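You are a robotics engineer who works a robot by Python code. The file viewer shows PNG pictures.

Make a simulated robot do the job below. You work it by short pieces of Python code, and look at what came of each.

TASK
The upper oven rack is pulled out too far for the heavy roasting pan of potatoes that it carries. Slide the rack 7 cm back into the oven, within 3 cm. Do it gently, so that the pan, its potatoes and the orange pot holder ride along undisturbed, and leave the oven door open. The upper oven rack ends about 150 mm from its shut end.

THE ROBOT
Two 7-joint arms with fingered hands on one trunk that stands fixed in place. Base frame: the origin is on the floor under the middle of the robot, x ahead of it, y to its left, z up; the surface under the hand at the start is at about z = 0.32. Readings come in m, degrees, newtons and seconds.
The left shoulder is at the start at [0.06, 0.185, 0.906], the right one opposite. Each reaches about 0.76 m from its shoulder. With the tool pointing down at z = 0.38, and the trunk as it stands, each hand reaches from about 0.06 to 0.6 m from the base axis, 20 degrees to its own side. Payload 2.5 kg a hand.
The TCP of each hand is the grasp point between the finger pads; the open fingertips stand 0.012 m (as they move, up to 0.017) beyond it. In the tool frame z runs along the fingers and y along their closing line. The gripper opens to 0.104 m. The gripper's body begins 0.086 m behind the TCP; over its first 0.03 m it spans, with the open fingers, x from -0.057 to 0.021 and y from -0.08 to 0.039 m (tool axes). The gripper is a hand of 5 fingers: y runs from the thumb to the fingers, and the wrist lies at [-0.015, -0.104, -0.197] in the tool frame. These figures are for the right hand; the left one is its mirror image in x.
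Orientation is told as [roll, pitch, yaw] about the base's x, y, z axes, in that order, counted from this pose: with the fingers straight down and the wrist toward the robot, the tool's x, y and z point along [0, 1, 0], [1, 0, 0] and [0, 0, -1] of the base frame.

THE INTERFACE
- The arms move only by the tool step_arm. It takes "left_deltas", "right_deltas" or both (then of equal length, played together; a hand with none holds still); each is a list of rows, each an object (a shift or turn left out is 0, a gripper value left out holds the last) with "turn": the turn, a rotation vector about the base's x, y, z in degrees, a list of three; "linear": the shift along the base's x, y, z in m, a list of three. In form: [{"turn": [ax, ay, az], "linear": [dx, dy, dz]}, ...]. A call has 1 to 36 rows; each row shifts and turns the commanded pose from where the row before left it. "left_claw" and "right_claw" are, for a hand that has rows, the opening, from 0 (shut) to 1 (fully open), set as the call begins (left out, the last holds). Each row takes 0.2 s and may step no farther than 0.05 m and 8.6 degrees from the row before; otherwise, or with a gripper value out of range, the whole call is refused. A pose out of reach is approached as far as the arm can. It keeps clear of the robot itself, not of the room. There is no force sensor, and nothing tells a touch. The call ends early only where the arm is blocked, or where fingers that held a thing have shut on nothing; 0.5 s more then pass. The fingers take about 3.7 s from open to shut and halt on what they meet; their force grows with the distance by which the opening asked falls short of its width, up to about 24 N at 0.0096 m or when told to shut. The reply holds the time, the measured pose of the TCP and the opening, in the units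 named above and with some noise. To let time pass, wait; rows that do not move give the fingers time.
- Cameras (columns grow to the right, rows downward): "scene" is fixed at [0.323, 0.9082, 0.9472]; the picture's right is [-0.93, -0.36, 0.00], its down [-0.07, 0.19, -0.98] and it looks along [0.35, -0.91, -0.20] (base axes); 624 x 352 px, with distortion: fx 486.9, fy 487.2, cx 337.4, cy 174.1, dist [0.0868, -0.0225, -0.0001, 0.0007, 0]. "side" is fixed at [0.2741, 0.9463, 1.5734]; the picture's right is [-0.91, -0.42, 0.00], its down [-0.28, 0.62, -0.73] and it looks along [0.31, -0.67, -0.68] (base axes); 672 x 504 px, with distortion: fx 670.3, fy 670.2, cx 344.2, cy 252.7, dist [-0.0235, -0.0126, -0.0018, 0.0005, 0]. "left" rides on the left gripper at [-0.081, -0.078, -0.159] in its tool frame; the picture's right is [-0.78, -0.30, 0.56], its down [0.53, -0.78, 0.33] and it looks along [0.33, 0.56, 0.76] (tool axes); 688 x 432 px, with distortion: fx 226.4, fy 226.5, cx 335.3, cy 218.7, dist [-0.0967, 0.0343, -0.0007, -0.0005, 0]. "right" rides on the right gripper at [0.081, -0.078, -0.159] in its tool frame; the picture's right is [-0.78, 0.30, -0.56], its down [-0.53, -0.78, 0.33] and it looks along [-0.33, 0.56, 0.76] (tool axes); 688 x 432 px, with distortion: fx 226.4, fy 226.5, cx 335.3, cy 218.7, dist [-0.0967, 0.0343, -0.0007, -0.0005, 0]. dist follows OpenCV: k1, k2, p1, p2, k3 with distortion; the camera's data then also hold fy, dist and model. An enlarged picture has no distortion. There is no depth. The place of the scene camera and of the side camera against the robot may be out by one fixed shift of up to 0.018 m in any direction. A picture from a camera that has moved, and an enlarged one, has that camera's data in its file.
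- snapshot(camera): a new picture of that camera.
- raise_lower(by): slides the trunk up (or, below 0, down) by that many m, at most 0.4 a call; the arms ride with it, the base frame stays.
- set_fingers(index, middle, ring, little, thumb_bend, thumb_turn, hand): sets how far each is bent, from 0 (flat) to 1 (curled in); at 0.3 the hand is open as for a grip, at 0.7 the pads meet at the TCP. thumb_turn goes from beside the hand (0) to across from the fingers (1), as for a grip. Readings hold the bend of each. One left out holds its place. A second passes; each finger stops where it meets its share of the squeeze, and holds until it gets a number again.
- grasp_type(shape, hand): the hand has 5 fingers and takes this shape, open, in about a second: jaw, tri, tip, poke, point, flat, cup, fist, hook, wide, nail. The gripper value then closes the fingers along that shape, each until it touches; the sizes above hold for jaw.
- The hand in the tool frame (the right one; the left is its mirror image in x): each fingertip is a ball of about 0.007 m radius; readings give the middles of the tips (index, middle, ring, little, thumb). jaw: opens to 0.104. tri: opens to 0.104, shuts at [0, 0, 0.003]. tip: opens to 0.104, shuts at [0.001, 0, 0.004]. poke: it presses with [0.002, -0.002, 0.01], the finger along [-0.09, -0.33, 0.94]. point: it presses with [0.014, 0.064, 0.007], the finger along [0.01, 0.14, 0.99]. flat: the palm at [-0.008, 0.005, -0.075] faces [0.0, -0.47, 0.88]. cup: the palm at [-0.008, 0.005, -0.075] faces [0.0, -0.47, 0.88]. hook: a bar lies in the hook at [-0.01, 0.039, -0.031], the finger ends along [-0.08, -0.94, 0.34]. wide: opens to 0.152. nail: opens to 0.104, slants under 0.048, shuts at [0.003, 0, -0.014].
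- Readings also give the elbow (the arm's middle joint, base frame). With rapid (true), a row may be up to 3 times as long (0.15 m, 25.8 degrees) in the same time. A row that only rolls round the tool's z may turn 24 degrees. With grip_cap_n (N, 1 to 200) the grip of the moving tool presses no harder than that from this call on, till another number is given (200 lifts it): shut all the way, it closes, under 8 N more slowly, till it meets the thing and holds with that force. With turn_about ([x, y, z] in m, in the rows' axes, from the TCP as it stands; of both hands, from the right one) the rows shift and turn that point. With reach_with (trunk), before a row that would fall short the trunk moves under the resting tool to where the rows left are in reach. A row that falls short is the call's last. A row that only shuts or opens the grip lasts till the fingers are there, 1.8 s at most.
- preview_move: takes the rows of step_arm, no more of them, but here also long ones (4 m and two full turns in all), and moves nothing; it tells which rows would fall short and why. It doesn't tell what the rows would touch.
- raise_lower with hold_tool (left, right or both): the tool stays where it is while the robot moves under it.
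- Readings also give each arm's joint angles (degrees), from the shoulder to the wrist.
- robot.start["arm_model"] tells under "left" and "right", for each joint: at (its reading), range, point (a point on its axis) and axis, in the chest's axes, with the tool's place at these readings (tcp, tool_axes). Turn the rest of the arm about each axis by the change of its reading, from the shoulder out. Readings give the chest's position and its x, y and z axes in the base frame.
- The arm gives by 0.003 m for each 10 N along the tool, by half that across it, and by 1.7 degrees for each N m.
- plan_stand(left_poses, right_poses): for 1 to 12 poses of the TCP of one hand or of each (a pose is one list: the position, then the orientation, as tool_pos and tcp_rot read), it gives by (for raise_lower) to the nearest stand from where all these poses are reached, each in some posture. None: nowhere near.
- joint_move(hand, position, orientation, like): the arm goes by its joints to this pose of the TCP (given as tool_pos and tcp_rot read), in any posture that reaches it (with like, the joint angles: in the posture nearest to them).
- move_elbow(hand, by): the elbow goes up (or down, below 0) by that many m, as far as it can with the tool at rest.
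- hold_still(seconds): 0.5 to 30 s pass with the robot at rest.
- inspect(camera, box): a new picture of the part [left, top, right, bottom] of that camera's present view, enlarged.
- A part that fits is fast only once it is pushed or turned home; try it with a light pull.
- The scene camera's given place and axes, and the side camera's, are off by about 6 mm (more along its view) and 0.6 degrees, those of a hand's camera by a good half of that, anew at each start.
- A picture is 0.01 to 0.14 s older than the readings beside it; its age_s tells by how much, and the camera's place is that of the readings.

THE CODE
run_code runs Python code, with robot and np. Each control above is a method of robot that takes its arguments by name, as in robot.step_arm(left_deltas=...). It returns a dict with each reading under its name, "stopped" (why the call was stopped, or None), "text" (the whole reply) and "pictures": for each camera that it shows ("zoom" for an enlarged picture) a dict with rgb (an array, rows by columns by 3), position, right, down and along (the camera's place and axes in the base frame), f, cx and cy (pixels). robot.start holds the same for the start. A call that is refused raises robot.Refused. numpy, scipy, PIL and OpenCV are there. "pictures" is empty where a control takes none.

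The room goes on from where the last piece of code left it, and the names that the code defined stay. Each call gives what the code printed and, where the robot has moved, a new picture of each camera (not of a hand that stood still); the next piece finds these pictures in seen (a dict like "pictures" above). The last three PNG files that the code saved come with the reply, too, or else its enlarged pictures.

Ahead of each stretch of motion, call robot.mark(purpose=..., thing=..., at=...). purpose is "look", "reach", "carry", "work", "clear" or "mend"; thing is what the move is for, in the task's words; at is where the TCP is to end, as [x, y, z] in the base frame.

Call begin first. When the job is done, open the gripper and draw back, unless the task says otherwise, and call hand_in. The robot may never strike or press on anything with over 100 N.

Request:
begin()

```text
The code runs in /workdir/runs/start0.
time: 0.0
left_tool_pos: [0.314, 0.3693, 0.9017]
left_tcp_rot: [0.0, 0.0, 0.0]
left_opening: 0.1039
left_shape: jaw
left_bend: [0.3, 0.3, 0.3, 0.3, 0.3, 0.97]
left_fingertips: [[-0.0063, 0.0579, 0.0035], [0.0109, 0.0588, 0.0047], [0.0278, 0.0605, 0.0003], [0.0429, 0.0568, -0.0184], [0.0006, -0.0585, 0.002]]
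left_joint angles: [-0.5, 83.2, 55.6, 115.9, 93.0, -108.5, 21.4]
left_elbow: [0.072, 0.4568, 0.8898]
right_tool_pos: [0.53, -0.0343, 0.8699]
right_tcp_rot: [0.1, 0.0, 0.1]
right_opening: 0.1039
right_shape: jaw
right_bend: [0.3, 0.3, 0.3, 0.3, 0.3, 0.97]
right_fingertips: [[0.0061, 0.0576, 0.0031], [-0.011, 0.0588, 0.0041], [-0.0275, 0.058, -0.0005], [-0.0429, 0.0571, -0.0195], [0.0002, -0.0593, 0.0026]]
right_joint angles: [104.1, 21.0, -75.9, 83.5, -111.9, 92.7, -120.6]
right_elbow: [0.3061, -0.2629, 0.9741]
trunk travel left (down, up): [-0.301, 0.639]
chest position: [-0.0012, -0.0002, 0.9055]
chest axes: [[1.0, -0.0002, 0.0], [0.0002, 1.0, 0.0], [0.0, 0.0, 1.0]]
at 0 s; pictures: scene, right, left, side
```

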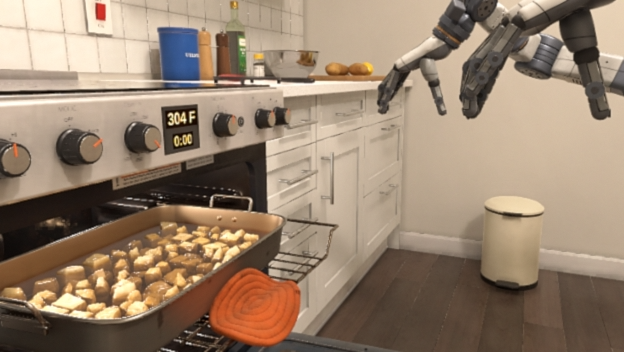

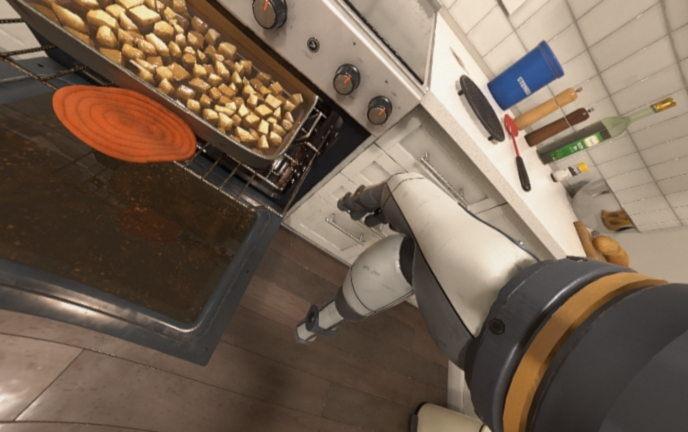

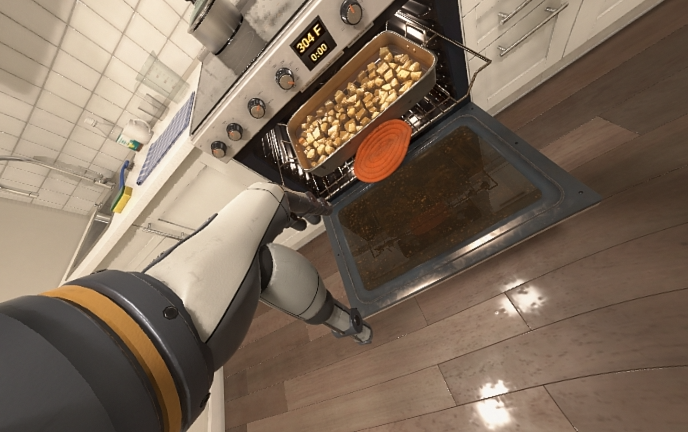

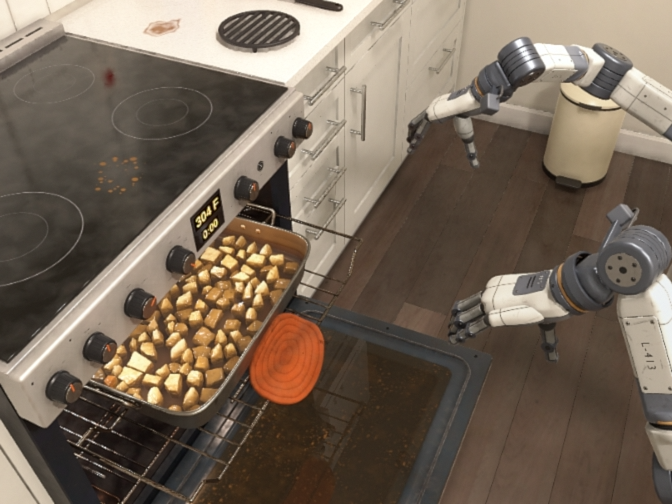

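```python
from PIL import Image
import cv2
S=robot.start
print(S.keys())
for k,p in S['pictures'].items():
    print(k,{a:(b if a!='rgb' else b.shape) for a,b in p.items()})
    Image.fromarray(p['rgb']).save(f's_{k}.png')
print(S['arm_model'])
Z={}
Z['side1']=robot.inspect(camera='side',box=[200,180,400,330])['pictures']['zoom']
Z['side2']=robot.inspect(camera='side',box=[120,330,352,504])['pictures']['zoom']
Z['scene1']=robot.inspect(camera='scene',box=[150,180,400,352])['pictures']['zoom']
for k,p in Z.items():
    print(k,{a:(b if a!='rgb' else b.shape) for a,b in p.items()})
    Image.fromarray(p['rgb']).save(f'z_{k}.png')
```

```text
dict_keys(['stopped', 'text', 'time', 'left_tool_pos', 'left_tcp_rot', 'left_opening', 'left_shape', 'left_bend', 'left_fingertips', 'left_joint angles', 'left_elbow', 'right_tool_pos', 'right_tcp_rot', 'right_opening', 'right_shape', 'right_bend', 'right_fingertips', 'right_joint angles', 'right_elbow', 'trunk travel left (down, up)', 'chest position', 'chest axes', 'pictures', 'arm_model'])
scene {'position': array([0.323 , 0.9082, 0.9472]), 'right': array([-0.9337, -0.3581,  0.    ]), 'down': array([-0.0715,  0.1864, -0.9799]), 'along': array([ 0.3509, -0.9149, -0.1997]), 'f': 486.9, 'cx': 337.4, 'cy': 174.1, 'fy': 487.2, 'dist': array([ 0.0868, -0.0225, -0.0001,  0.0007,  0.    ]), 'model': 'radial', 'age_s': 0.017, 'rgb': (352, 624, 3)}
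right {'position': array([0.4526, 0.0479, 1.0292]), 'right': array([ 0.2957, -0.7764,  0.5567]), 'down': array([-0.7773, -0.5342, -0.3322]), 'along': array([ 0.5552, -0.3345, -0.7614]), 'f': 226.4, 'cx': 335.3, 'cy': 218.7, 'fy': 226.5, 'dist': array([-0.0967,  0.0343, -0.0007, -0.0005,  0.    ]), 'model': 'radial', 'age_s': 0.04, 'rgb': (432, 688, 3)}
left {'position': array([0.2357, 0.2879, 1.06  ]), 'right': array([-0.2966, -0.7749, -0.5582]), 'down': array([-0.7764,  0.536 , -0.3315]), 'along': array([ 0.5561,  0.3351, -0.7606]), 'f': 226.4, 'cx': 335.3, 'cy': 218.7, 'fy': 226.5, 'dist': array([-0.0967,  0.0343, -0.0007, -0.0005,  0.    ]), 'model': 'radial', 'age_s': 0.032, 'rgb': (432, 688, 3)}
side {'position': array([0.2741, 0.9463, 1.5734]), 'right': array([-0.9091, -0.4167,  0.    ]), 'down': array([-0.283 ,  0.6175, -0.7339]), 'along': array([ 0.3058, -0.6671, -0.6793]), 'f': 670.3, 'cx': 344.2, 'cy': 252.7, 'fy': 670.2, 'dist': array([-0.0235, -0.0126, -0.0018,  0.0005,  0.    ]), 'model': 'radial', 'age_s': 0.04, 'rgb': (504, 672, 3)}
{'left': {'at': [-0.5, 83.19, 55.65, 115.95, 93.04, -108.47, 21.39], 'range': [[-66.0, 170.0], [-23.0, 147.0], [-147.0, 147.0], [2.0, 144.0], [-164.0, 164.0], [-115.0, 115.0], [-172.0, 172.0]], 'point': [[0.06, 0.1262, 0.0], [0.06, 0.185, 0.0], [0.0599, 0.2654, -0.0096], [0.0712, 0.4551, -0.0157], [0.1189, 0.4449, 0.0545], [0.2098, 0.3837, 0.1932], [0.2429, 0.3837, 0.1493]], 'axis': [[0.0, -1.0, 0.0], [1.0, 0.0, -0.0087], [0.001, -0.9929, 0.1186], [0.8207, -0.067, -0.5675], [-0.5143, 0.3464, -0.7846], [-0.2923, -0.9308, -0.2193], [-0.6018, 0.0008, 0.7986]], 'slides': [False, False, False, False, False, False, False], 'tcp': [0.3143, 0.3686, -0.004], 'tool_axes': [[0.001, 1.0, -0.0002], [1.0, -0.001, 0.0], [0.0, -0.0002, -1.0]]},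 'right': {'at': [104.05, 20.97, -75.92, 83.52, -111.85, 92.7, -120.61], 'range': [[-66.0, 170.0], [-23.0, 147.0], [-147.0, 147.0], [2.0, 144.0], [-164.0, 164.0], [-115.0, 115.0], [-172.0, 172.0]], 'point': [[0.06, -0.1262, 0.0], [0.06, -0.185, 0.0], [0.1334, -0.214, 0.0184], [0.3101, -0.2635, 0.0676], [0.359, -0.2012, 0.1], [0.4258, -0.0492, 0.1608], [0.4589, -0.0492, 0.1169]], 'axis': [[0.0, -1.0, 0.0], [0.2428, 0.0, -0.9701], [0.9058, -0.3579, 0.2268], [-0.32, -0.2271, 0.9198], [0.3781, 0.8595, 0.3438], [-0.6871, 0.5095, -0.518], [0.6018, -0.0002, -0.7986]], 'slides': [False, False, False, False, False, False, False], 'tcp': [0.5303, -0.0342, -0.0364], 'tool_axes': [[0.0003, 1.0, 0.0], [1.0, -0.0003, 0.0], [0.0, 0.0, -1.0]]}}
side1 {'position': array([0.2741, 0.9463, 1.5734]), 'right': array([-0.9091, -0.4167,  0.    ]), 'down': array([-0.283 ,  0.6175, -0.7339]), 'along': array([ 0.3058, -0.6671, -0.6793]), 'f': 2248.1, 'cx': 484.5, 'cy': 244.6, 'age_s': 0.04, 'rgb': (506, 672, 3)}
side2 {'position': array([0.2741, 0.9463, 1.5734]), 'right': array([-0.9091, -0.4167,  0.    ]), 'down': array([-0.283 ,  0.6175, -0.7339]), 'along': array([ 0.3058, -0.6671, -0.6793]), 'f': 1920.8, 'cx': 648.8, 'cy': -221.9, 'age_s': 0.04, 'rgb': (506, 672, 3)}
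scene1 {'position': array([0.323 , 0.9082, 0.9472]), 'right': array([-0.9337, -0.3581,  0.    ]), 'down': array([-0.0715,  0.1864, -0.9799]), 'along': array([ 0.3509, -0.9149, -0.1997]), 'f': 1004.1, 'cx': 438.5, 'cy': -12.2, 'age_s': 0.017, 'rgb': (350, 624, 3)}
at 0 s; pictures: z_side1.png, z_side2.png, z_scene1.png
```

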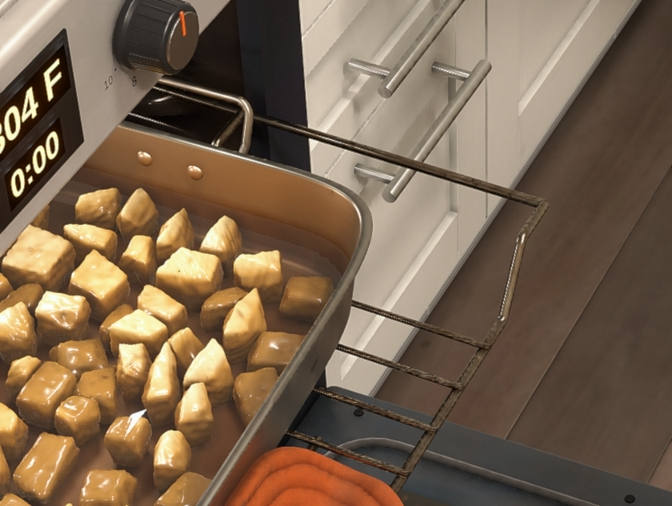

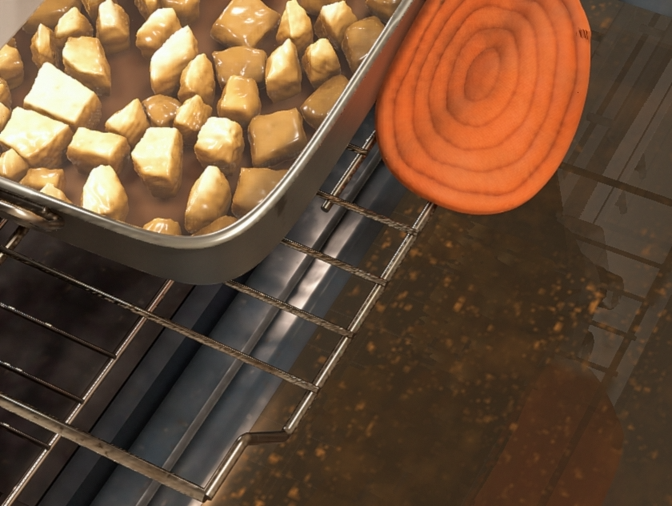

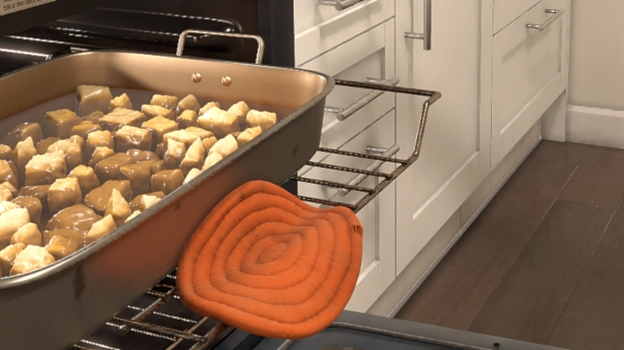

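```python
Z['left1']=robot.inspect(camera='left',box=[380,0,520,140])['pictures']['zoom']
Z['left2']=robot.inspect(camera='left',box=[240,100,420,230])['pictures']['zoom']
Z['right1']=robot.inspect(camera='right',box=[150,90,350,240])['pictures']['zoom']
for k in ['left1','left2','right1']:
    p=Z[k]
    print(k,{a:(b if a!='rgb' else b.shape) for a,b in p.items()})
    Image.fromarray(p['rgb']).save(f'z_{k}.png')
```

```text
left1 {'position': array([0.2357, 0.2879, 1.06  ]), 'right': array([-0.2966, -0.7749, -0.5582]), 'down': array([-0.7764,  0.536 , -0.3315]), 'along': array([ 0.5561,  0.3351, -0.7606]), 'f': 635.8, 'cx': 2.0, 'cy': 657.2, 'age_s': 0.032, 'rgb': (433, 688, 3)}
left2 {'position': array([0.2357, 0.2879, 1.06  ]), 'right': array([-0.2966, -0.7749, -0.5582]), 'down': array([-0.7764,  0.536 , -0.3315]), 'along': array([ 0.5561,  0.3351, -0.7606]), 'f': 728.1, 'cx': 361.7, 'cy': 396.1, 'age_s': 0.032, 'rgb': (433, 688, 3)}
right1 {'position': array([0.4526, 0.0479, 1.0292]), 'right': array([ 0.2957, -0.7764,  0.5567]), 'down': array([-0.7773, -0.5342, -0.3322]), 'along': array([ 0.5552, -0.3345, -0.7614]), 'f': 613.7, 'cx': 591.4, 'cy': 371.8, 'age_s': 0.04, 'rgb': (433, 688, 3)}
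at 0 s; pictures: z_left1.png, z_left2.png, z_right1.png
```

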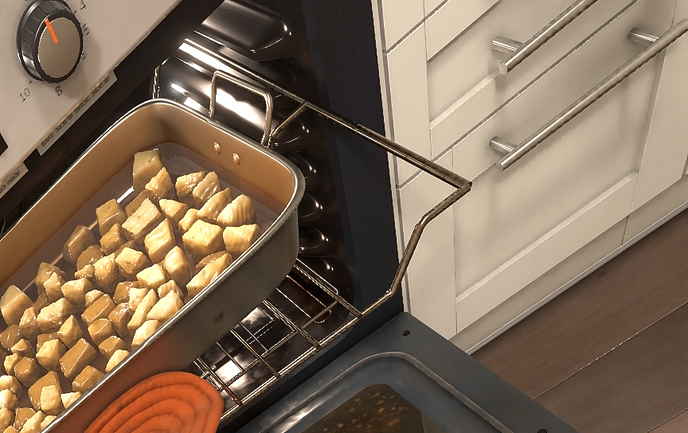

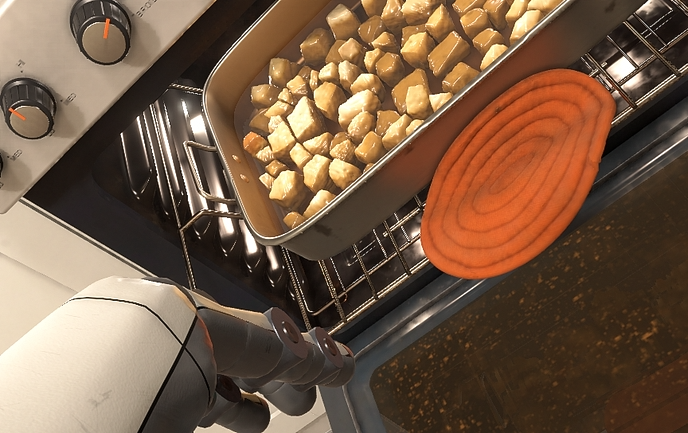

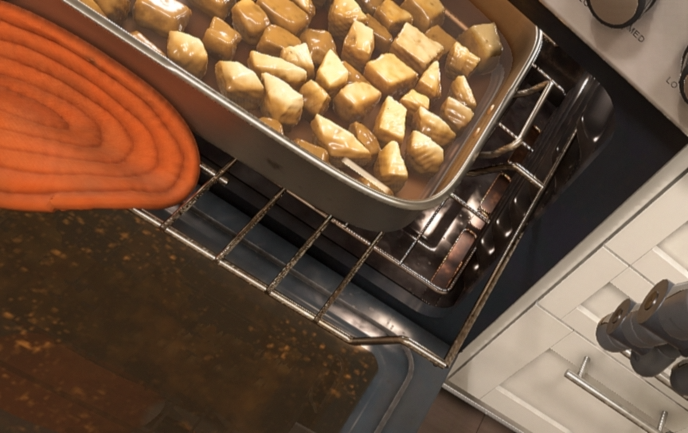

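```python
np.set_printoptions(precision=4,suppress=True)
def ray(p,uv):
    u,v=uv
    if 'dist' in p:
        K=np.array([[p['f'],0,p['cx']],[0,p.get('fy',p['f']),p['cy']],[0,0,1]])
        x,y=cv2.undistortPointsIter(np.array([[[u,v]]],float),K,np.array(p['dist'],float),None,None,(3,100,1e-9))[0,0]
    else:
        x,y=(u-p['cx'])/p['f'],(v-p['cy'])/p['f']
    d=x*np.array(p['right'])+y*np.array(p['down'])+np.array(p['along'])
    return np.array(p['position']),d/np.linalg.norm(d)
def proj(p,X):
    d=np.array(X)-p['position']
    c=np.array([d@p['right'],d@p['down'],d@p['along']])
    if 'dist' in p:
        K=np.array([[p['f'],0,p['cx']],[0,p.get('fy',p['f']),p['cy']],[0,0,1]])
        return cv2.projectPoints(c[None],np.zeros(3),np.zeros(3),K,np.array(p['dist'],float))[0][0,0]
    return np.array([p['cx']+p['f']*c[0]/c[2],p['cy']+p['f']*c[1]/c[2]])
def tri(obs):
    A=np.zeros((3,3));b=np.zeros(3);R=[]
    for p,uv in obs:
        o,d=ray(p,uv);M=np.eye(3)-np.outer(d,d);A+=M;b+=M@o;R.append((o,M))
    X=np.linalg.solve(A,b)
    return X,np.array([np.linalg.norm(M@(X-o)) for o,M in R])
def onz(p,uv,z):
    o,d=ray(p,uv);return o+d*(z-o[2])/d[2]
F={'corner':[(545,204),(437,95),(468,186),(446,365)],
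'w1':[(485,346),(405,162),(361,315),(317,320)],
'w2':[(459,386),(389,176),(320,346),(269,291)],
'w3':[(433,428),(372,191),(278,377),(218,259)],
'w4':[(405,473),(354,207),(240,404),(163,226)]}
cs=['side1','scene1','left1','right1']
for k,v in F.items():
    ob=[(Z[c],uv) for c,uv in zip(cs,v)]
    print(k,tri(ob),'hands',tri(ob[2:]),'fixed',tri(ob[:2]))
```

```text
corner (array([ 0.6748, -0.0166,  0.6304]), array([0.0093, 0.0049, 0.0118, 0.0009])) hands (array([ 0.6868, -0.0217,  0.6052]), array([0.0012, 0.0012])) fixed (array([ 0.6831, -0.0323,  0.6274]), array([0.0022, 0.0022]))
w1 (array([0.6723, 0.0745, 0.5904]), array([0.0085, 0.0055, 0.0121, 0.0014])) hands (array([0.6808, 0.0739, 0.567 ]), array([0.0019, 0.0019])) fixed (array([0.6804, 0.0628, 0.5884]), array([0.0015, 0.0015]))
w2 (array([0.6724, 0.1112, 0.59  ]), array([0.0086, 0.0058, 0.0122, 0.0015])) hands (array([0.68  , 0.1122, 0.5677]), array([0.0022, 0.0022])) fixed (array([0.6807, 0.1   , 0.5881]), array([0.0016, 0.0016]))
w3 (array([0.6722, 0.1492, 0.5905]), array([0.0086, 0.0057, 0.0127, 0.0017])) hands (array([0.6817, 0.1518, 0.5659]), array([0.0021, 0.0021])) fixed (array([0.6804, 0.1377, 0.5882]), array([0.0019, 0.0019]))
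w4 (array([0.672 , 0.1865, 0.5907]), array([0.0076, 0.0056, 0.0116, 0.0017])) hands (array([0.6798, 0.1901, 0.5694]), array([0.002, 0.002])) fixed (array([0.6794, 0.1774, 0.5894]), array([0.0018, 0.0018]))
at 0 s; pictures: none, as the robot has not moved
```

```python
from scipy.spatial.transform import Rotation as Rot
R0=np.array([[0,1,0],[1,0,0],[0,0,-1.]]).T
def Rtool(rpy): return Rot.from_euler('xyz',rpy,degrees=True).as_matrix()@R0
def tips(r,h):
    return np.array(r[h+'_tool_pos'])+np.array(r[h+'_fingertips'])@Rtool(r[h+'_tcp_rot']).T
def draw(p,pts,name,col=(0,255,0),rad=None):
    im=np.ascontiguousarray(p['rgb']).copy()
    for X in pts:
        uv=proj(p,X); dd=(np.array(X)-p['position'])@p['along']
        r=3 if rad is None else int(round(rad*p['f']/dd))
        cv2.circle(im,(int(round(uv[0])),int(round(uv[1]))),r,col,1)
    Image.fromarray(im).save(name); return im
Z['scR']=robot.inspect(camera='scene',box=[360,60,470,125])['pictures']['zoom']
Z['scL']=robot.inspect(camera='scene',box=[450,40,624,135])['pictures']['zoom']
Z['siR']=robot.inspect(camera='side',box=[390,95,502,179])['pictures']['zoom']
Z['siL']=robot.inspect(camera='side',box=[435,275,575,380])['pictures']['zoom']
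T=np.vstack([tips(S,'right'),tips(S,'left')])
ims=[draw(Z[k],T,'/tmp/x.png',rad=0.007) for k in ['scR','scL','siR','siL']]
Image.fromarray(np.vstack(ims[:2])).save('a.png')
Image.fromarray(ims[2]).save('b.png');Image.fromarray(ims[3]).save('c.png')
for k in ['scR','scL','siR','siL']:
    print(k,Z[k]['rgb'].shape,Z[k]['f'],[np.round(proj(Z[k],X)) for X in (T[:5] if k[-1]=='R' else T[5:])])
```

```text
scR (350, 624, 3) 2633.1 [array([136., 301.]), array([145., 300.]), array([159., 284.]), array([173., 231.]), array([460., 308.])]
scL (350, 624, 3) 1804.4 [array([102., 295.]), array([ 93., 305.]), array([ 81., 294.]), array([ 93., 228.]), array([554., 306.])]
siR (506, 672, 3) 4013.5 [array([122., 383.]), array([138., 356.]), array([159., 317.]), array([184., 240.]), array([498., 466.])]
siL (506, 672, 3) 3196.6 [array([128., 286.]), array([106., 332.]), array([ 82., 365.]), array([ 86., 365.]), array([549., 444.])]
at 0 s; pictures: a.png, b.png, c.png
```

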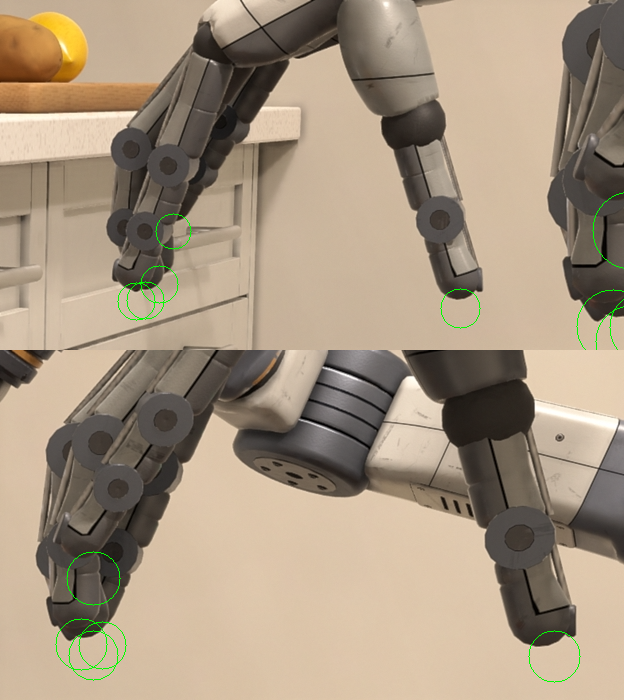

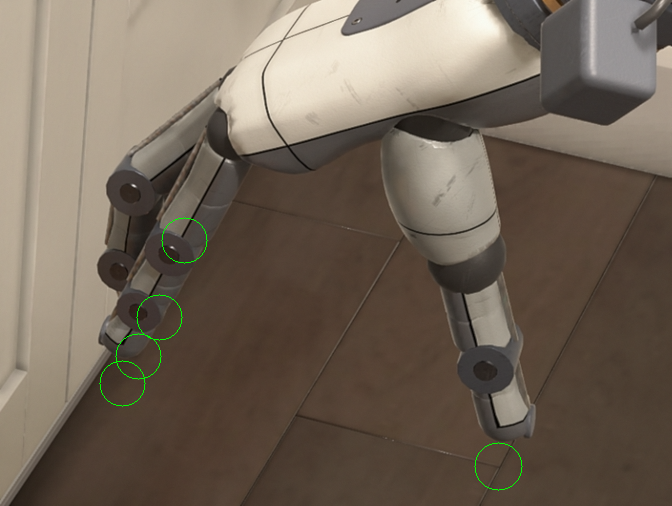

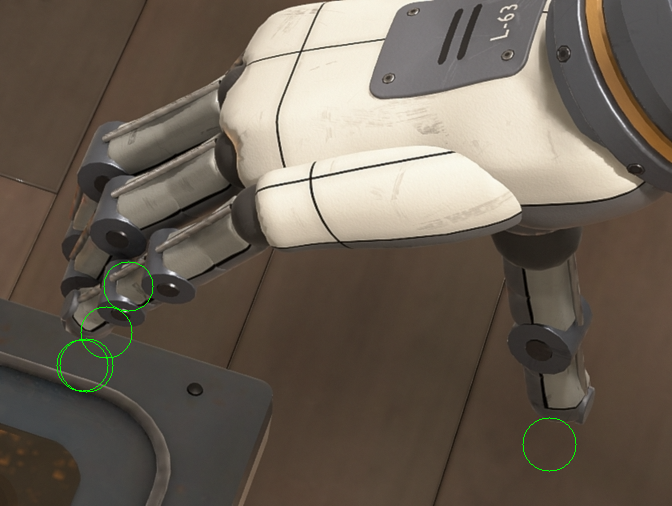

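```python
from scipy.optimize import least_squares
def camname(k):
    return {'sc':'scene','si':'side','le':'left','ri':'right'}[k[:2]]
obs=[]
for k,v in F.items():
    for c,uv in zip(cs,v): obs.append((k,c,uv))
obs+=[('L4','side2',(415,232)),('L4','left2',(409,273)),('L3','side2',(384,283)),('L3','left2',(376,297)),
('riv1','side1',(145,158)),('riv1','scene1',(196,77)),('riv1','left1',(217,147)),
('riv2','side1',(195,172)),('riv2','scene1',(226,81)),('riv2','left1',(236,159)),
('scr1','side1',(358,412)),('scr1','left1',(406,333)),
('scr2','side1',(631,499)),('scr2','scene1',(496,345)),('scr2','left1',(542,431)),
('h1','side1',(389,197)),('h1','left1',(500,166)),('h1','right1',(568,374)),
]
known={'thR':T[4],'thL':T[9],'inR':T[0]}
obs+=[('thR','scR',(458,279)),('thL','scL',(540,268)),('thR','siR',(503,417)),('thL','siL',(560,396)),('inR','scR',(140,270)),('inR','siR',(126,338))]
CN=['scene','side','left','right']
def adj(p,name,x):
    i=CN.index(name);q=dict(p)
    B=np.array([p['right'],p['down'],p['along']]).T
    t=B@x[6*i:6*i+3]+(x[24:27] if i<2 else 0)
    B2=B@Rot.from_rotvec(x[6*i+3:6*i+6]).as_matrix()
    q['position']=p['position']+t;q['right'],q['down'],q['along']=B2.T
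    return q
def BA(obs,known):
    names=sorted({o[0] for o in obs}-set(known))
    X0=np.array([tri([(Z[c],uv) for k,c,uv in obs if k==n])[0] for n in names])
    sig=np.r_[[.004,.004,.007],[np.radians(.4)]*3,[.004,.004,.007],[np.radians(.4)]*3,[.002,.002,.004],[np.radians(.25)]*3,[.002,.002,.004],[np.radians(.25)]*3,[.009]*3]
    def res(x):
        P=dict(zip(names,x[27:].reshape(-1,3)));P.update(known);r=[x[:27]/sig]
        for k,c,uv in obs:
            r.append((proj(adj(Z[c],camname(c),x),P[k])-uv)/(5 if k in known else 1.5))
        return np.concatenate(r)
    s=least_squares(res,np.r_[np.zeros(27),X0.ravel()])
    C=np.linalg.inv(s.jac.T@s.jac);sd=np.sqrt(np.diag(C))
    return s,dict(zip(names,s.x[27:].reshape(-1,3))),dict(zip(names,sd[27:].reshape(-1,3)))
s,P,SD=BA(obs,known);xc=s.x[:27]
print(s.cost,xc[:24].reshape(4,6),xc[24:])
for n in P: print(n,P[n],SD[n])
A={k:adj(p,camname(k),xc) for k,p in Z.items()}
SA={k:adj(p,k,xc) for k,p in S['pictures'].items()}
zb=P['w2'][2]
for n,uv in dict(bend=(287,433),L1=(316,389),L2=(349,334),L3=(384,283),L4=(415,232)).items(): print(n,onz(A['side2'],uv,zb))
print('Lcorner',onz(A['side2'],(207,497),P['corner'][2]),onz(A['side2'],(0,400),P['corner'][2]))
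print('Rside',onz(A['side1'],(260,119),P['corner'][2]),onz(A['right1'],(541,186),P['corner'][2]))
```

```text
9.628524095905453 [[ 0.0005  0.0019 -0.0015 -0.     -0.0014 -0.0045]
 [-0.0002  0.     -0.0004 -0.003  -0.0025  0.003 ]
 [-0.001  -0.0025 -0.0034  0.0043 -0.     -0.0009]
 [ 0.0002  0.0009  0.0014  0.0002  0.0007 -0.001 ]] [-0.0032  0.0042 -0.0089]
L3 [0.6759 0.45   0.5793] [0.0025 0.002  0.0033]
L4 [0.6765 0.412  0.5792] [0.0025 0.002  0.0033]
corner [ 0.6788 -0.0199  0.6197] [0.0019 0.0026 0.0025]
h1 [ 0.8824 -0.1957  0.4081] [0.0041 0.0049 0.0054]
riv1 [0.9212 0.058  0.6331] [0.0031 0.0029 0.003 ]
riv2 [0.8854 0.0568 0.6328] [0.0029 0.0028 0.0029]
scr1 [ 0.843  -0.0573  0.3174] [0.0041 0.0046 0.0061]
scr2 [ 0.6218 -0.0558  0.3258] [0.0027 0.0039 0.0047]
w1 [0.6766 0.0725 0.5787] [0.0019 0.0022 0.0026]
w2 [0.6766 0.11   0.5787] [0.0019 0.0021 0.0025]
w3 [0.6763 0.1485 0.5794] [0.0019 0.002  0.0025]
w4 [0.676  0.1864 0.5796] [0.0019 0.002  0.0025]
bend [0.6765 0.5543 0.5787]
L1 [0.676  0.5249 0.5787]
L2 [0.6772 0.4874 0.5787]
L3 [0.6759 0.4499 0.5787]
L4 [0.6768 0.4118 0.5787]
Lcorner [0.678  0.6181 0.6197] [0.8102 0.6185 0.6197]
Rside [ 0.8817 -0.0195  0.6197] [ 0.8959 -0.0164  0.6197]
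at 0 s; pictures: none, as the robot has not moved
```

```python
print('holder right edge',[onz(A['right1'],uv,0.59) for uv in [(198,165),(175,203),(130,209),(50,210)]])
print('holder side',[onz(SA['side'],uv,0.59) for uv in [(285,313),(322,335),(318,380),(285,404),(251,375)]])
print('pan foot',[onz(A['right1'],uv,0.582) for uv in [(237,159),(284,190),(330,217)]])
print('door corners',onz(SA['side'],(491,355),0.325),onz(SA['left'],(601,198),0.325),onz(SA['left'],(358,320),0.325))
def pose_for(contact,pitch,yaw,ct):
    R=Rtool([0,pitch,yaw]); return np.array(contact)-R@np.array(ct),[0,pitch,yaw]
def rows_to(p0,rpy0,p1,rpy1,n,ease=True):
    rv=(Rot.from_euler('xyz',rpy1,degrees=True)*Rot.from_euler('xyz',rpy0,degrees=True).inv()).as_rotvec(degrees=True)
    t=np.linspace(0,1,n+1); s=(1-np.cos(np.pi*t))/2 if ease else t
    return [{'linear':((np.array(p1)-p0)*d).tolist(),'turn':(rv*d).tolist()} for d in np.diff(s)]
ct=[-0.015,0.06,-0.018]
for yaw in (10,18):
    a,ra=pose_for([0.65,0.095,0.579],-40,yaw,ct); b,_=pose_for([0.755,0.095,0.579],-40,yaw,ct)
    print(yaw,a,b,robot.plan_stand(right_poses=[list(a)+ra,list(b)+ra])['text'])
    up=np.array([0,0,0.23])
    rows=rows_to(np.array(S['right_tool_pos']),S['right_tcp_rot'],a+up,ra,12)+rows_to(a,ra,b,ra,8)
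    print(robot.preview_move(right_deltas=rows)['text'])
```

```text
holder right edge [array([0.7258, 0.1958, 0.59  ]), array([0.6903, 0.1882, 0.59  ]), array([0.669 , 0.2032, 0.59  ]), array([0.6404, 0.2311, 0.59  ])]
holder side [array([0.7436, 0.2052, 0.59  ]), array([0.6536, 0.2254, 0.59  ]), array([0.6146, 0.3216, 0.59  ]), array([0.644 , 0.3905, 0.59  ]), array([0.7285, 0.3616, 0.59  ])]
pan foot [array([0.7541, 0.1843, 0.582 ]), array([0.7546, 0.1472, 0.582 ]), array([0.7577, 0.1103, 0.582 ])]
door corners [ 0.3719 -0.0801  0.325 ] [ 0.3713 -0.0737  0.325 ] [0.3699 0.6662 0.325 ]
10 [0.6135 0.1038 0.5266] [0.7185 0.1038 0.5266] by: None
every row is in reach
right fingertips at the last pose, as now bent (base frame): [[0.763, 0.118, 0.791], [0.768, 0.101, 0.791], [0.768, 0.084, 0.794], [0.757, 0.067, 0.807], [0.675, 0.097, 0.716]]
18 [0.6127 0.0986 0.5266] [0.7177 0.0986 0.5266] by: None
every row is in reach
right fingertips at the last pose, as now bent (base frame): [[0.76, 0.119, 0.791], [0.767, 0.103, 0.791], [0.77, 0.086, 0.794], [0.761, 0.067, 0.807], [0.676, 0.085, 0.716]]
at 0 s; pictures: scene, side
```

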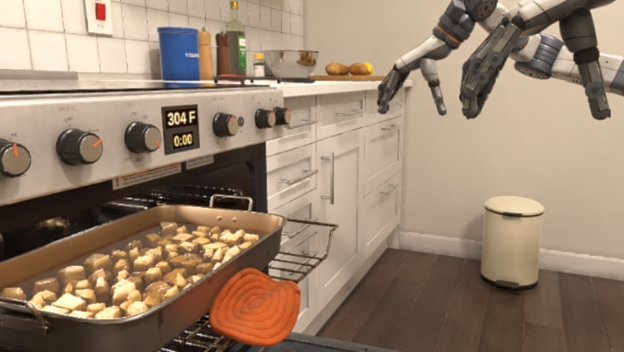

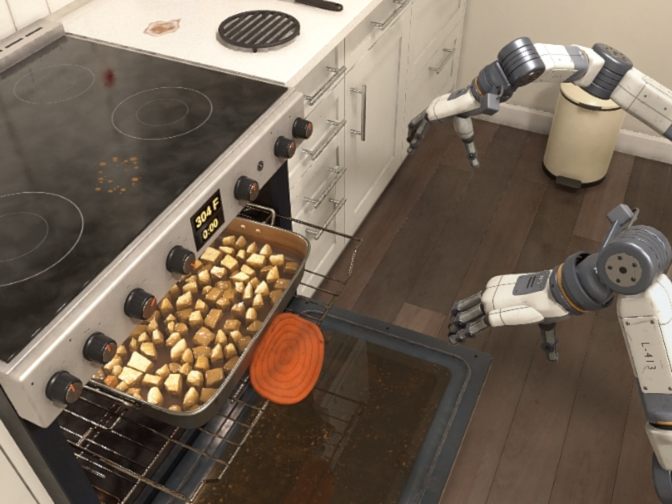

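```python
for yy in (0.075,0.095):
  for xx in (0.65,0.70,0.72,0.735,0.747):
    a,ra=pose_for([xx,yy,0.579],-40,15,ct)
    print(yy,xx,robot.plan_stand(right_poses=[list(a)+ra])['text'])
for yy in (0.12,0.46):
  for xx in (0.735,0.747,0.76):
    a,ra=pose_for([xx,yy,0.579],-40,0 if yy<0.3 else 15,[0.015,0.06,-0.018])
    print('left',yy,xx,robot.plan_stand(left_poses=[list(a)+ra])['text'])
def fk(h,q):
    m=S['arm_model'][h];R=np.eye(3);t=np.zeros(3);pts=[]
    for i in range(7):
        p=np.array(m['point'][i]);ax=np.array(m['axis'][i]);ax/=np.linalg.norm(ax)
        pts.append(R@p+t)
        Ri=Rot.from_rotvec(ax*np.radians(q[i]-m['at'][i])).as_matrix()
        t=t+R@(p-Ri@p);R=R@Ri
    return R@np.array(m['tcp'])+t,R@np.array(m['tool_axes']).T,np.array(pts)
def ik(h,p,R,q0,chest):
    rg=np.array(S['arm_model'][h]['range'])
    def f(q):
        a,b,_=fk(h,q);return np.r_[(a+chest-p)*1000,Rot.from_matrix(b@R.T).as_rotvec(degrees=True)*3,(q-q0)*0.03]
    s=least_squares(f,q0,bounds=rg.T);return s.x,np.linalg.norm(s.fun[:3])
for dz in (0.2,0.26):
    chest=np.array(S['chest position'])-[0,0,dz]
    q=np.array(S['right_joint angles']);p=np.array(S['right_tool_pos'])-[0,0,dz];R=Rtool(S['right_tcp_rot'])
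    a,ra=pose_for([0.65,0.09,0.579],-40,15,ct); b,_=pose_for([0.755,0.09,0.579],-40,15,ct)
    for i,r in enumerate(rows_to(p,S['right_tcp_rot'],a,ra,8,False)+rows_to(a,ra,b,ra,6,False)):
        p=p+r['linear'];R=Rot.from_rotvec(r['turn'],degrees=True).as_matrix()@R
        q,e=ik('right',p,R,q,chest)
        if i%2: print(dz,np.round(q),round(e,1),fk('right',q)[2][3]+chest)
```

```text
0.075 0.65 by: -0.2
0.075 0.7 by: -0.3
0.075 0.72 by: -0.3
0.075 0.735 by: -0.3
0.075 0.747 by: -0.3
0.095 0.65 by: -0.2
0.095 0.7 by: -0.3
0.095 0.72 by: -0.3
0.095 0.735 by: -0.3
0.095 0.747 by: -0.3
left 0.12 0.735 by: -0.3
left 0.12 0.747 by: -0.3
left 0.12 0.76 by: -0.3
left 0.46 0.735 by: -0.3
left 0.46 0.747 by: -0.3
left 0.46 0.76 by: None
0.2 [  99.   21.  -80.   90. -124.   83. -114.] 0.0 [ 0.315  -0.2617  0.7479]
0.2 [  93.   19.  -85.   93. -140.   73. -107.] 0.0 [ 0.3205 -0.253   0.7192]
0.2 [  86.   15.  -90.   90. -159.   65.  -99.] 0.0 [ 0.3238 -0.2369  0.6857]
0.2 [ 109.   -6. -139.   82. -164.   52.  -45.] 0.0 [ 0.3164 -0.1449  0.7783]
0.2 [ 106.   -7. -140.   70. -164.   44.  -47.] 0.0 [ 0.3192 -0.1378  0.7623]
0.2 [ 101.  -10. -141.   56. -162.   35.  -50.] 0.0 [ 0.3207 -0.1261  0.7399]
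0.2 [  93.  -15. -144.   34. -156.   23.  -57.] 0.0 [ 0.3172 -0.1045  0.7034]
0.26 [ 100.   20.  -79.   89. -123.   83. -116.] 0.0 [ 0.3143 -0.2594  0.6956]
0.26 [  96.   18.  -83.   91. -136.   75. -110.] 0.0 [ 0.3198 -0.2507  0.675 ]
0.26 [  91.   15.  -87.   90. -153.   67. -103.] 0.0 [ 0.3245 -0.2367  0.6503]
0.26 [ 100.    8. -110.   85. -164.   56.  -78.] 0.0 [ 0.326  -0.2055  0.6839]
0.26 [  98.    5. -110.   74. -163.   48.  -80.] 0.0 [ 0.3275 -0.1916  0.6774]
0.26 [  96.    1. -111.   60. -160.   39.  -83.] 0.0 [ 0.3281 -0.1709  0.6687]
0.26 [  94.   -6. -112.   41. -154.   29.  -90.] 0.0 [ 0.3251 -0.1376  0.6549]
at 0 s; pictures: scene, side
```

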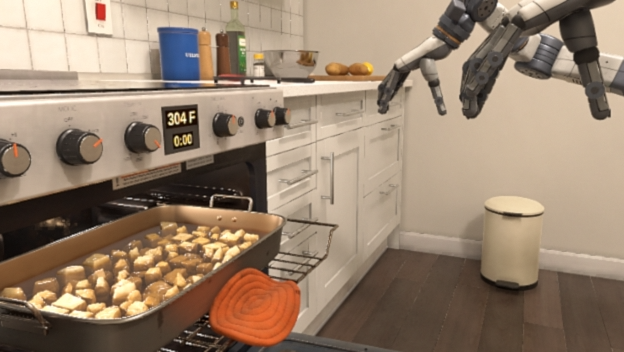

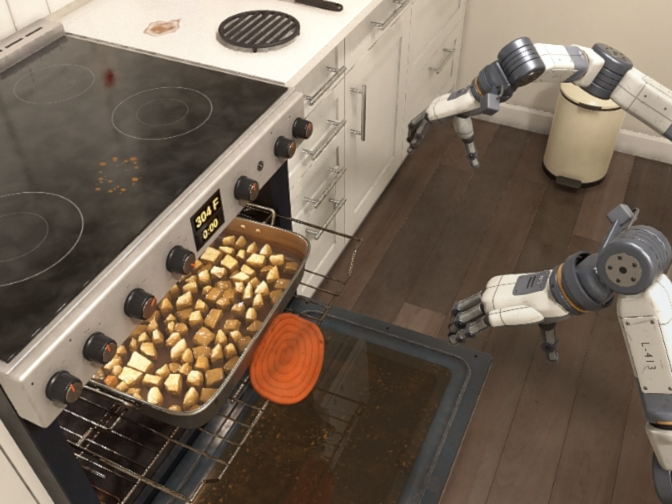

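```python
robot.mark(purpose='reach',thing='upper oven rack',at=[0.615,0.095,0.533])
r=robot.grasp_type(shape='hook',hand='right');print(r['stopped'])
r=robot.raise_lower(by=-0.28);print(r['text'])
def zoom_at(cam,X,w):
    p=SA[cam];uv=proj(p,X);H,W=p['rgb'].shape[:2];h=w*H/W
    l=np.clip(uv[0]-w/2,0,W-w);t=np.clip(uv[1]-h/2,0,H-h)
    z=robot.inspect(camera=cam,box=[int(l),int(t),int(l+w),int(t+h)])['pictures']['zoom']
    return adj(z,cam,xc)
T1=tips(r,'right');print(T1)
z1=zoom_at('scene',T1[1]+[0,0,0.03],130);z2=zoom_at('side',T1[1]+[0,0,0.03],112)
draw(z1,T1,'a.png',rad=0.007);draw(z2,T1,'b.png',rad=0.007)
```

```text
None
time: 5.6
left_tool_pos: [0.3133, 0.3694, 0.6228]
left_tcp_rot: [0.0, 0.0, 0.0]
left_opening: 0.1039
left_shape: jaw
left_bend: [0.3, 0.3, 0.3, 0.3, 0.3, 0.97]
left_fingertips: [[-0.0063, 0.0579, 0.0035], [0.0109, 0.0588, 0.0047], [0.0278, 0.0605, 0.0003], [0.0429, 0.0568, -0.0184], [0.0006, -0.0585, 0.002]]
left_joint angles: [-0.8, 83.3, 55.9, 115.9, 93.1, -108.4, 21.4]
left_elbow: [0.07, 0.4549, 0.6076]
right_tool_pos: [0.5299, -0.0346, 0.5897]
right_tcp_rot: [0.1, 0.0, 0.1]
right_opening: 0.0397
right_shape: hook
right_bend: [0.59, 0.53, 0.58, 0.67, 0.76, 0.13]
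right_fingertips: [[0.0081, 0.0334, -0.017], [-0.0106, 0.0374, -0.0104], [-0.0281, 0.0314, -0.0161], [-0.0465, 0.0208, -0.0295], [0.0491, 0.0484, -0.0418]]
right_joint angles: [104.2, 21.0, -76.0, 83.5, -111.7, 92.6, -120.6]
right_elbow: [0.3101, -0.2642, 0.693]
trunk travel left (down, up): [-0.021, 0.919]
chest position: [-0.0005, -0.0005, 0.6267]
chest axes: [[1.0, 0.0, 0.0], [0.0, 1.0, 0.0], [0.0, 0.0, 1.0]]
[[ 0.5633 -0.0265  0.6067]
 [ 0.5673 -0.0452  0.6001]
 [ 0.5613 -0.0627  0.6058]
 [ 0.5508 -0.0811  0.6191]
 [ 0.5782  0.0145  0.6316]]
at 6 s; pictures: scene, right, left, side, a.png, b.png
```

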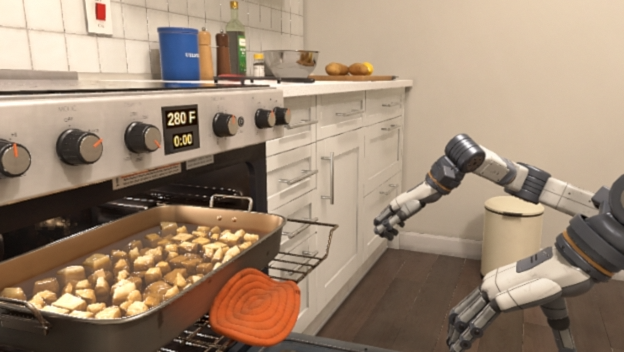

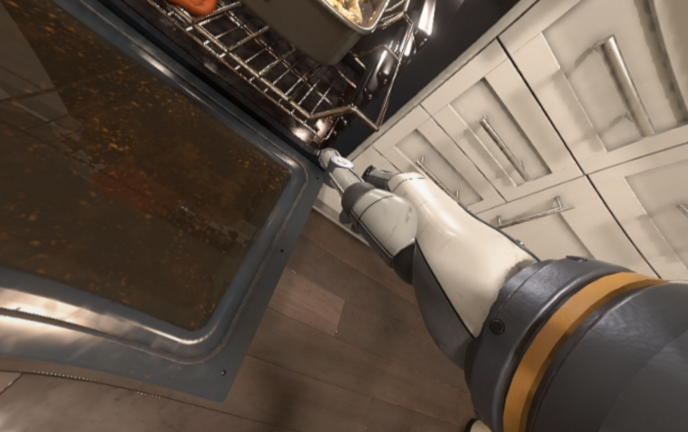

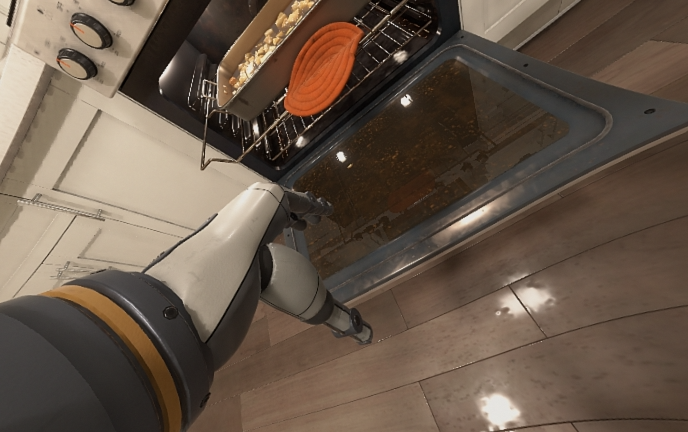

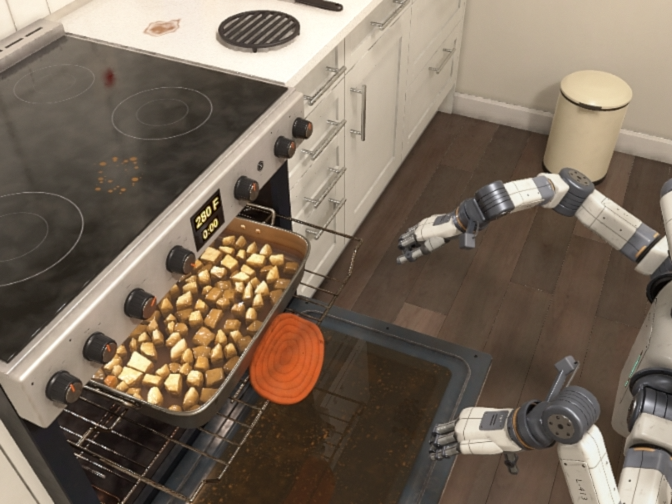

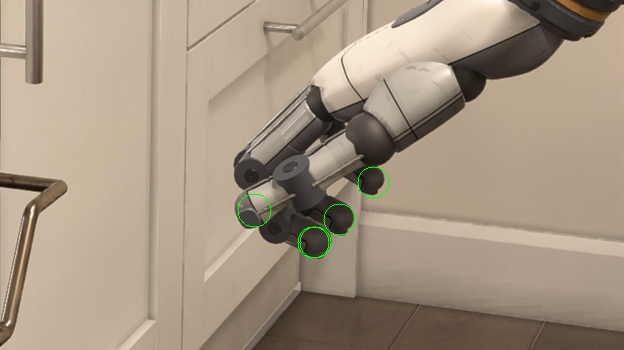

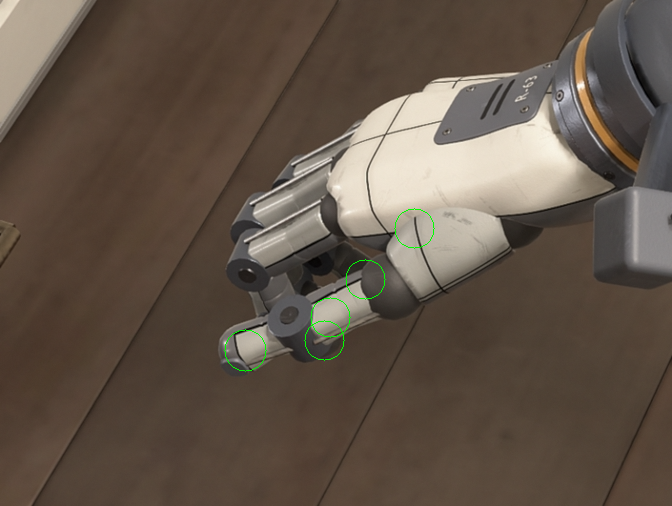

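```python
p1=np.array(r['right_tool_pos']);R1=Rtool(r['right_tcp_rot'])
X,e=tri([(z1,(250,175)),(z2,(247,275))]);print('index PIP',R1.T@(X-p1),e)
def ony(p,uv,y):
    o,d=ray(p,uv);return o+d*(y-o[1])/d[1]
print('index DIP',R1.T@(ony(z1,(274,230),X[1])-p1))
print('mid PIP edge',R1.T@(ony(z1,(234,165),-0.04)-p1),R1.T@(ony(z2,(246,231),-0.038)-p1))
print('ring PIP',R1.T@(ony(z2,(255,207),-0.06)-p1))
bar=[P[k] for k in ['corner','w1','w2','w3','w4','L4','L3']]
zr=adj(robot.inspect(camera='right',box=[160,0,420,160])['pictures']['zoom'],'right',xc)
zl=adj(robot.inspect(camera='left',box=[170,0,450,180])['pictures']['zoom'],'left',xc)
draw(zr,bar,'a.png');draw(zl,bar,'b.png')
z3=zoom_at('scene',T1[1]+[0.005,0,0.02],80);Image.fromarray(z3['rgb']).save('c.png')
```

```text
index PIP [ 0.0194  0.0593 -0.0471] [0.0001 0.0001]
index DIP [ 0.0194  0.048  -0.0238]
mid PIP edge [-0.0055  0.0738 -0.0429] [-0.0034  0.0684 -0.0453]
ring PIP [-0.0255  0.0729 -0.037 ]
at 6 s; pictures: a.png, b.png, c.png
```

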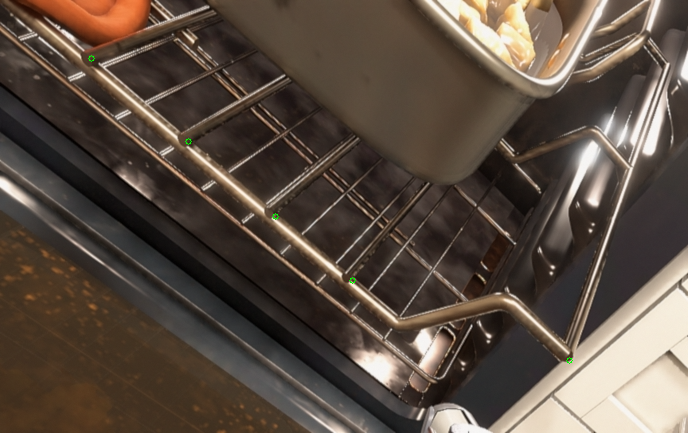

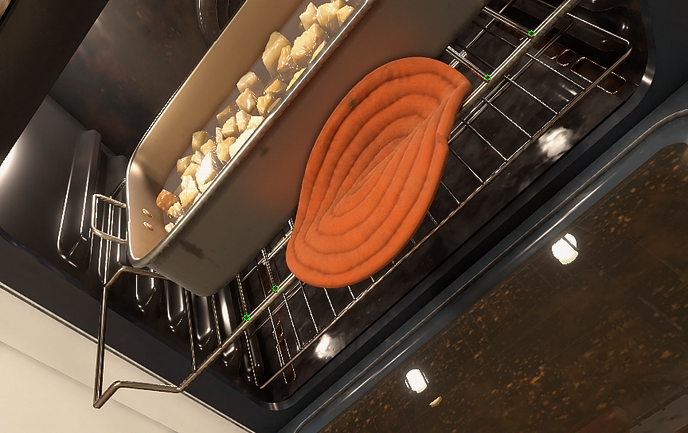

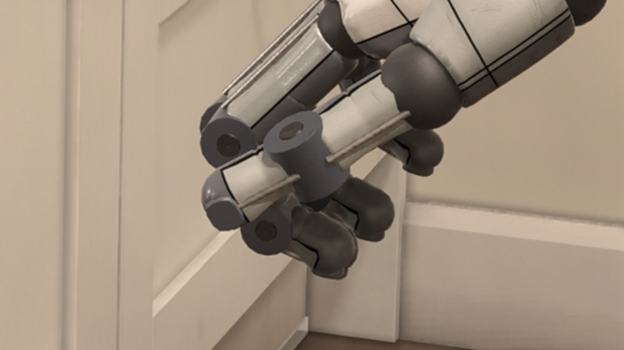

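```python
print('mid DIP',R1.T@(ony(z1,(274,230),-0.037)-p1))
cm=np.array([-0.0106,0.060,-0.0295])   # centre of the middle finger's middle phalanx
rp=[0,-27,20];Rp=Rtool(rp)
c0=p1+R1@cm; c1=np.array([0.651,0.092,0.579]); cc=np.array([0.612,0.092,0.579])
rv=Rot.from_matrix(Rp@R1.T).as_rotvec(degrees=True)
n=11;ss=(1-np.cos(np.pi*np.linspace(0,1,n+1)))/2
path=[((1-s)**2*c0+2*s*(1-s)*cc+s*s*c1)-Rot.from_rotvec(rv*s,degrees=True).as_matrix()@R1@cm for s in ss]
app=[{'linear':(path[i+1]-path[i]).tolist(),'turn':(rv*(ss[i+1]-ss[i])).tolist()} for i in range(n)]
print(path[-1])
for d in (0.088,0.10):
    print(d,robot.preview_move(right_deltas=app+rows_to(np.zeros(3),rp,[d,0,0],rp,16))['text'])
chest=np.array(r['chest position']);q=np.array(r['right_joint angles']);p=p1.copy();R=R1.copy()
for i,w in enumerate(app+rows_to(np.zeros(3),rp,[0.088,0,0],rp,5,False)):
    p=p+w['linear'];R=Rot.from_rotvec(w['turn'],degrees=True).as_matrix()@R
    q,e=ik('right',p,R,q,chest)
    if i>=10: print(np.round(q),round(e,1))
```

```text
mid DIP [-0.0025  0.054  -0.0163]
[0.6097 0.0883 0.5255]
0.088 every row is in reach
right fingertips at the last pose, as now bent (base frame): [[0.716, 0.104, 0.555], [0.729, 0.089, 0.551], [0.727, 0.069, 0.553], [0.719, 0.047, 0.561], [0.704, 0.144, 0.584]]
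0.1 every row is in reach
right fingertips at the last pose, as now bent (base frame): [[0.728, 0.104, 0.555], [0.74, 0.089, 0.551], [0.739, 0.069, 0.553], [0.731, 0.047, 0.561], [0.716, 0.144, 0.584]]
[  91.   12.  -86.   80. -144.   56. -116.] 0.0
[  91.   10.  -86.   74. -142.   52. -119.] 0.0
[  91.    8.  -86.   67. -140.   49. -123.] 0.0
[  91.    5.  -86.   60. -137.   45. -127.] 0.0
[  91.    1.  -85.   51. -134.   42. -133.] 0.0
[  91.   -3.  -84.   40. -129.   38. -141.] 0.0
at 6 s; pictures: scene, side
```

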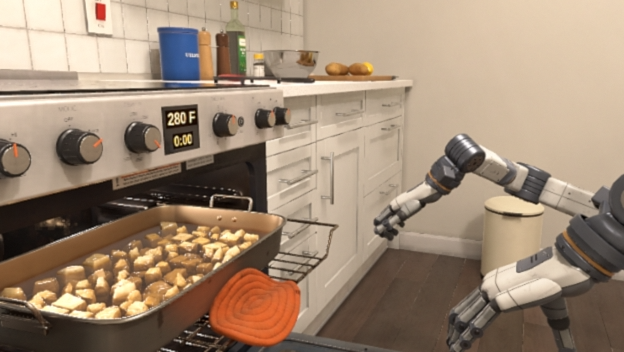

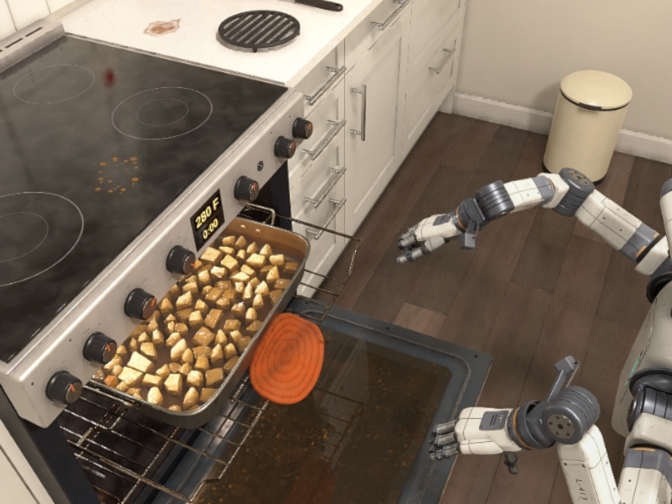

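```python
before_side=adj(robot.inspect(camera='side',box=[70,190,390,430])['pictures']['zoom'],'side',xc)
robot.mark(purpose='reach',thing='upper oven rack',at=path[-1].tolist())
r=robot.step_arm(right_deltas=app);print(r['stopped'],r['text'])
p2=np.array(r['right_tool_pos']);R2=Rtool(r['right_tcp_rot']);c=p2+R2@cm;print(c)
z1=zoom_at('scene',c+[0.015,0,0],120);z2=zoom_at('side',c,130)
pts=[c,[0.6765,0.092,0.579]]
draw(z1,pts,'a.png');draw(z2,pts,'b.png')
zr=adj(robot.inspect(camera='right',box=[240,80,460,220])['pictures']['zoom'],'right',xc);_=draw(zr,pts+bar,'c.png')
```

```text
None time: 8.2
left_tool_pos: [0.3143, 0.3684, 0.6214]
left_tcp_rot: [0.0, 0.0, 0.0]
left_opening: 0.1039
left_shape: jaw
left_bend: [0.3, 0.3, 0.3, 0.3, 0.3, 0.97]
left_fingertips: [[-0.0063, 0.0579, 0.0035], [0.0109, 0.0588, 0.0047], [0.0278, 0.0605, 0.0003], [0.0429, 0.0568, -0.0184], [0.0006, -0.0585, 0.002]]
left_joint angles: [-0.8, 83.1, 55.9, 116.0, 93.0, -108.4, 21.4]
left_elbow: [0.0738, 0.4522, 0.6115]
right_tool_pos: [0.6118, 0.0894, 0.5253]
right_tcp_rot: [-0.2, -27.0, 19.7]
right_opening: 0.0397
right_shape: hook
right_bend: [0.59, 0.53, 0.58, 0.67, 0.76, 0.13]
right_fingertips: [[0.0081, 0.0334, -0.017], [-0.0106, 0.0374, -0.0104], [-0.0281, 0.0314, -0.0161], [-0.0465, 0.0208, -0.0295], [0.0491, 0.0484, -0.0418]]
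right_joint angles: [91.8, 11.5, -86.7, 79.3, -143.5, 55.5, -115.3]
right_elbow: [0.328, -0.2181, 0.6344]
right joints allow a turn about the tool's z of: [70.0, -30.0]
trunk travel left (down, up): [-0.021, 0.919]
chest position: [-0.0005, -0.0005, 0.6266]
chest axes: [[1.0, 0.0, 0.0], [0.0, 1.0, 0.0], [0.0, 0.0, 1.0]]
[0.653  0.093  0.5789]
at 8 s; pictures: scene, right, side, a.png, b.png, c.png
```

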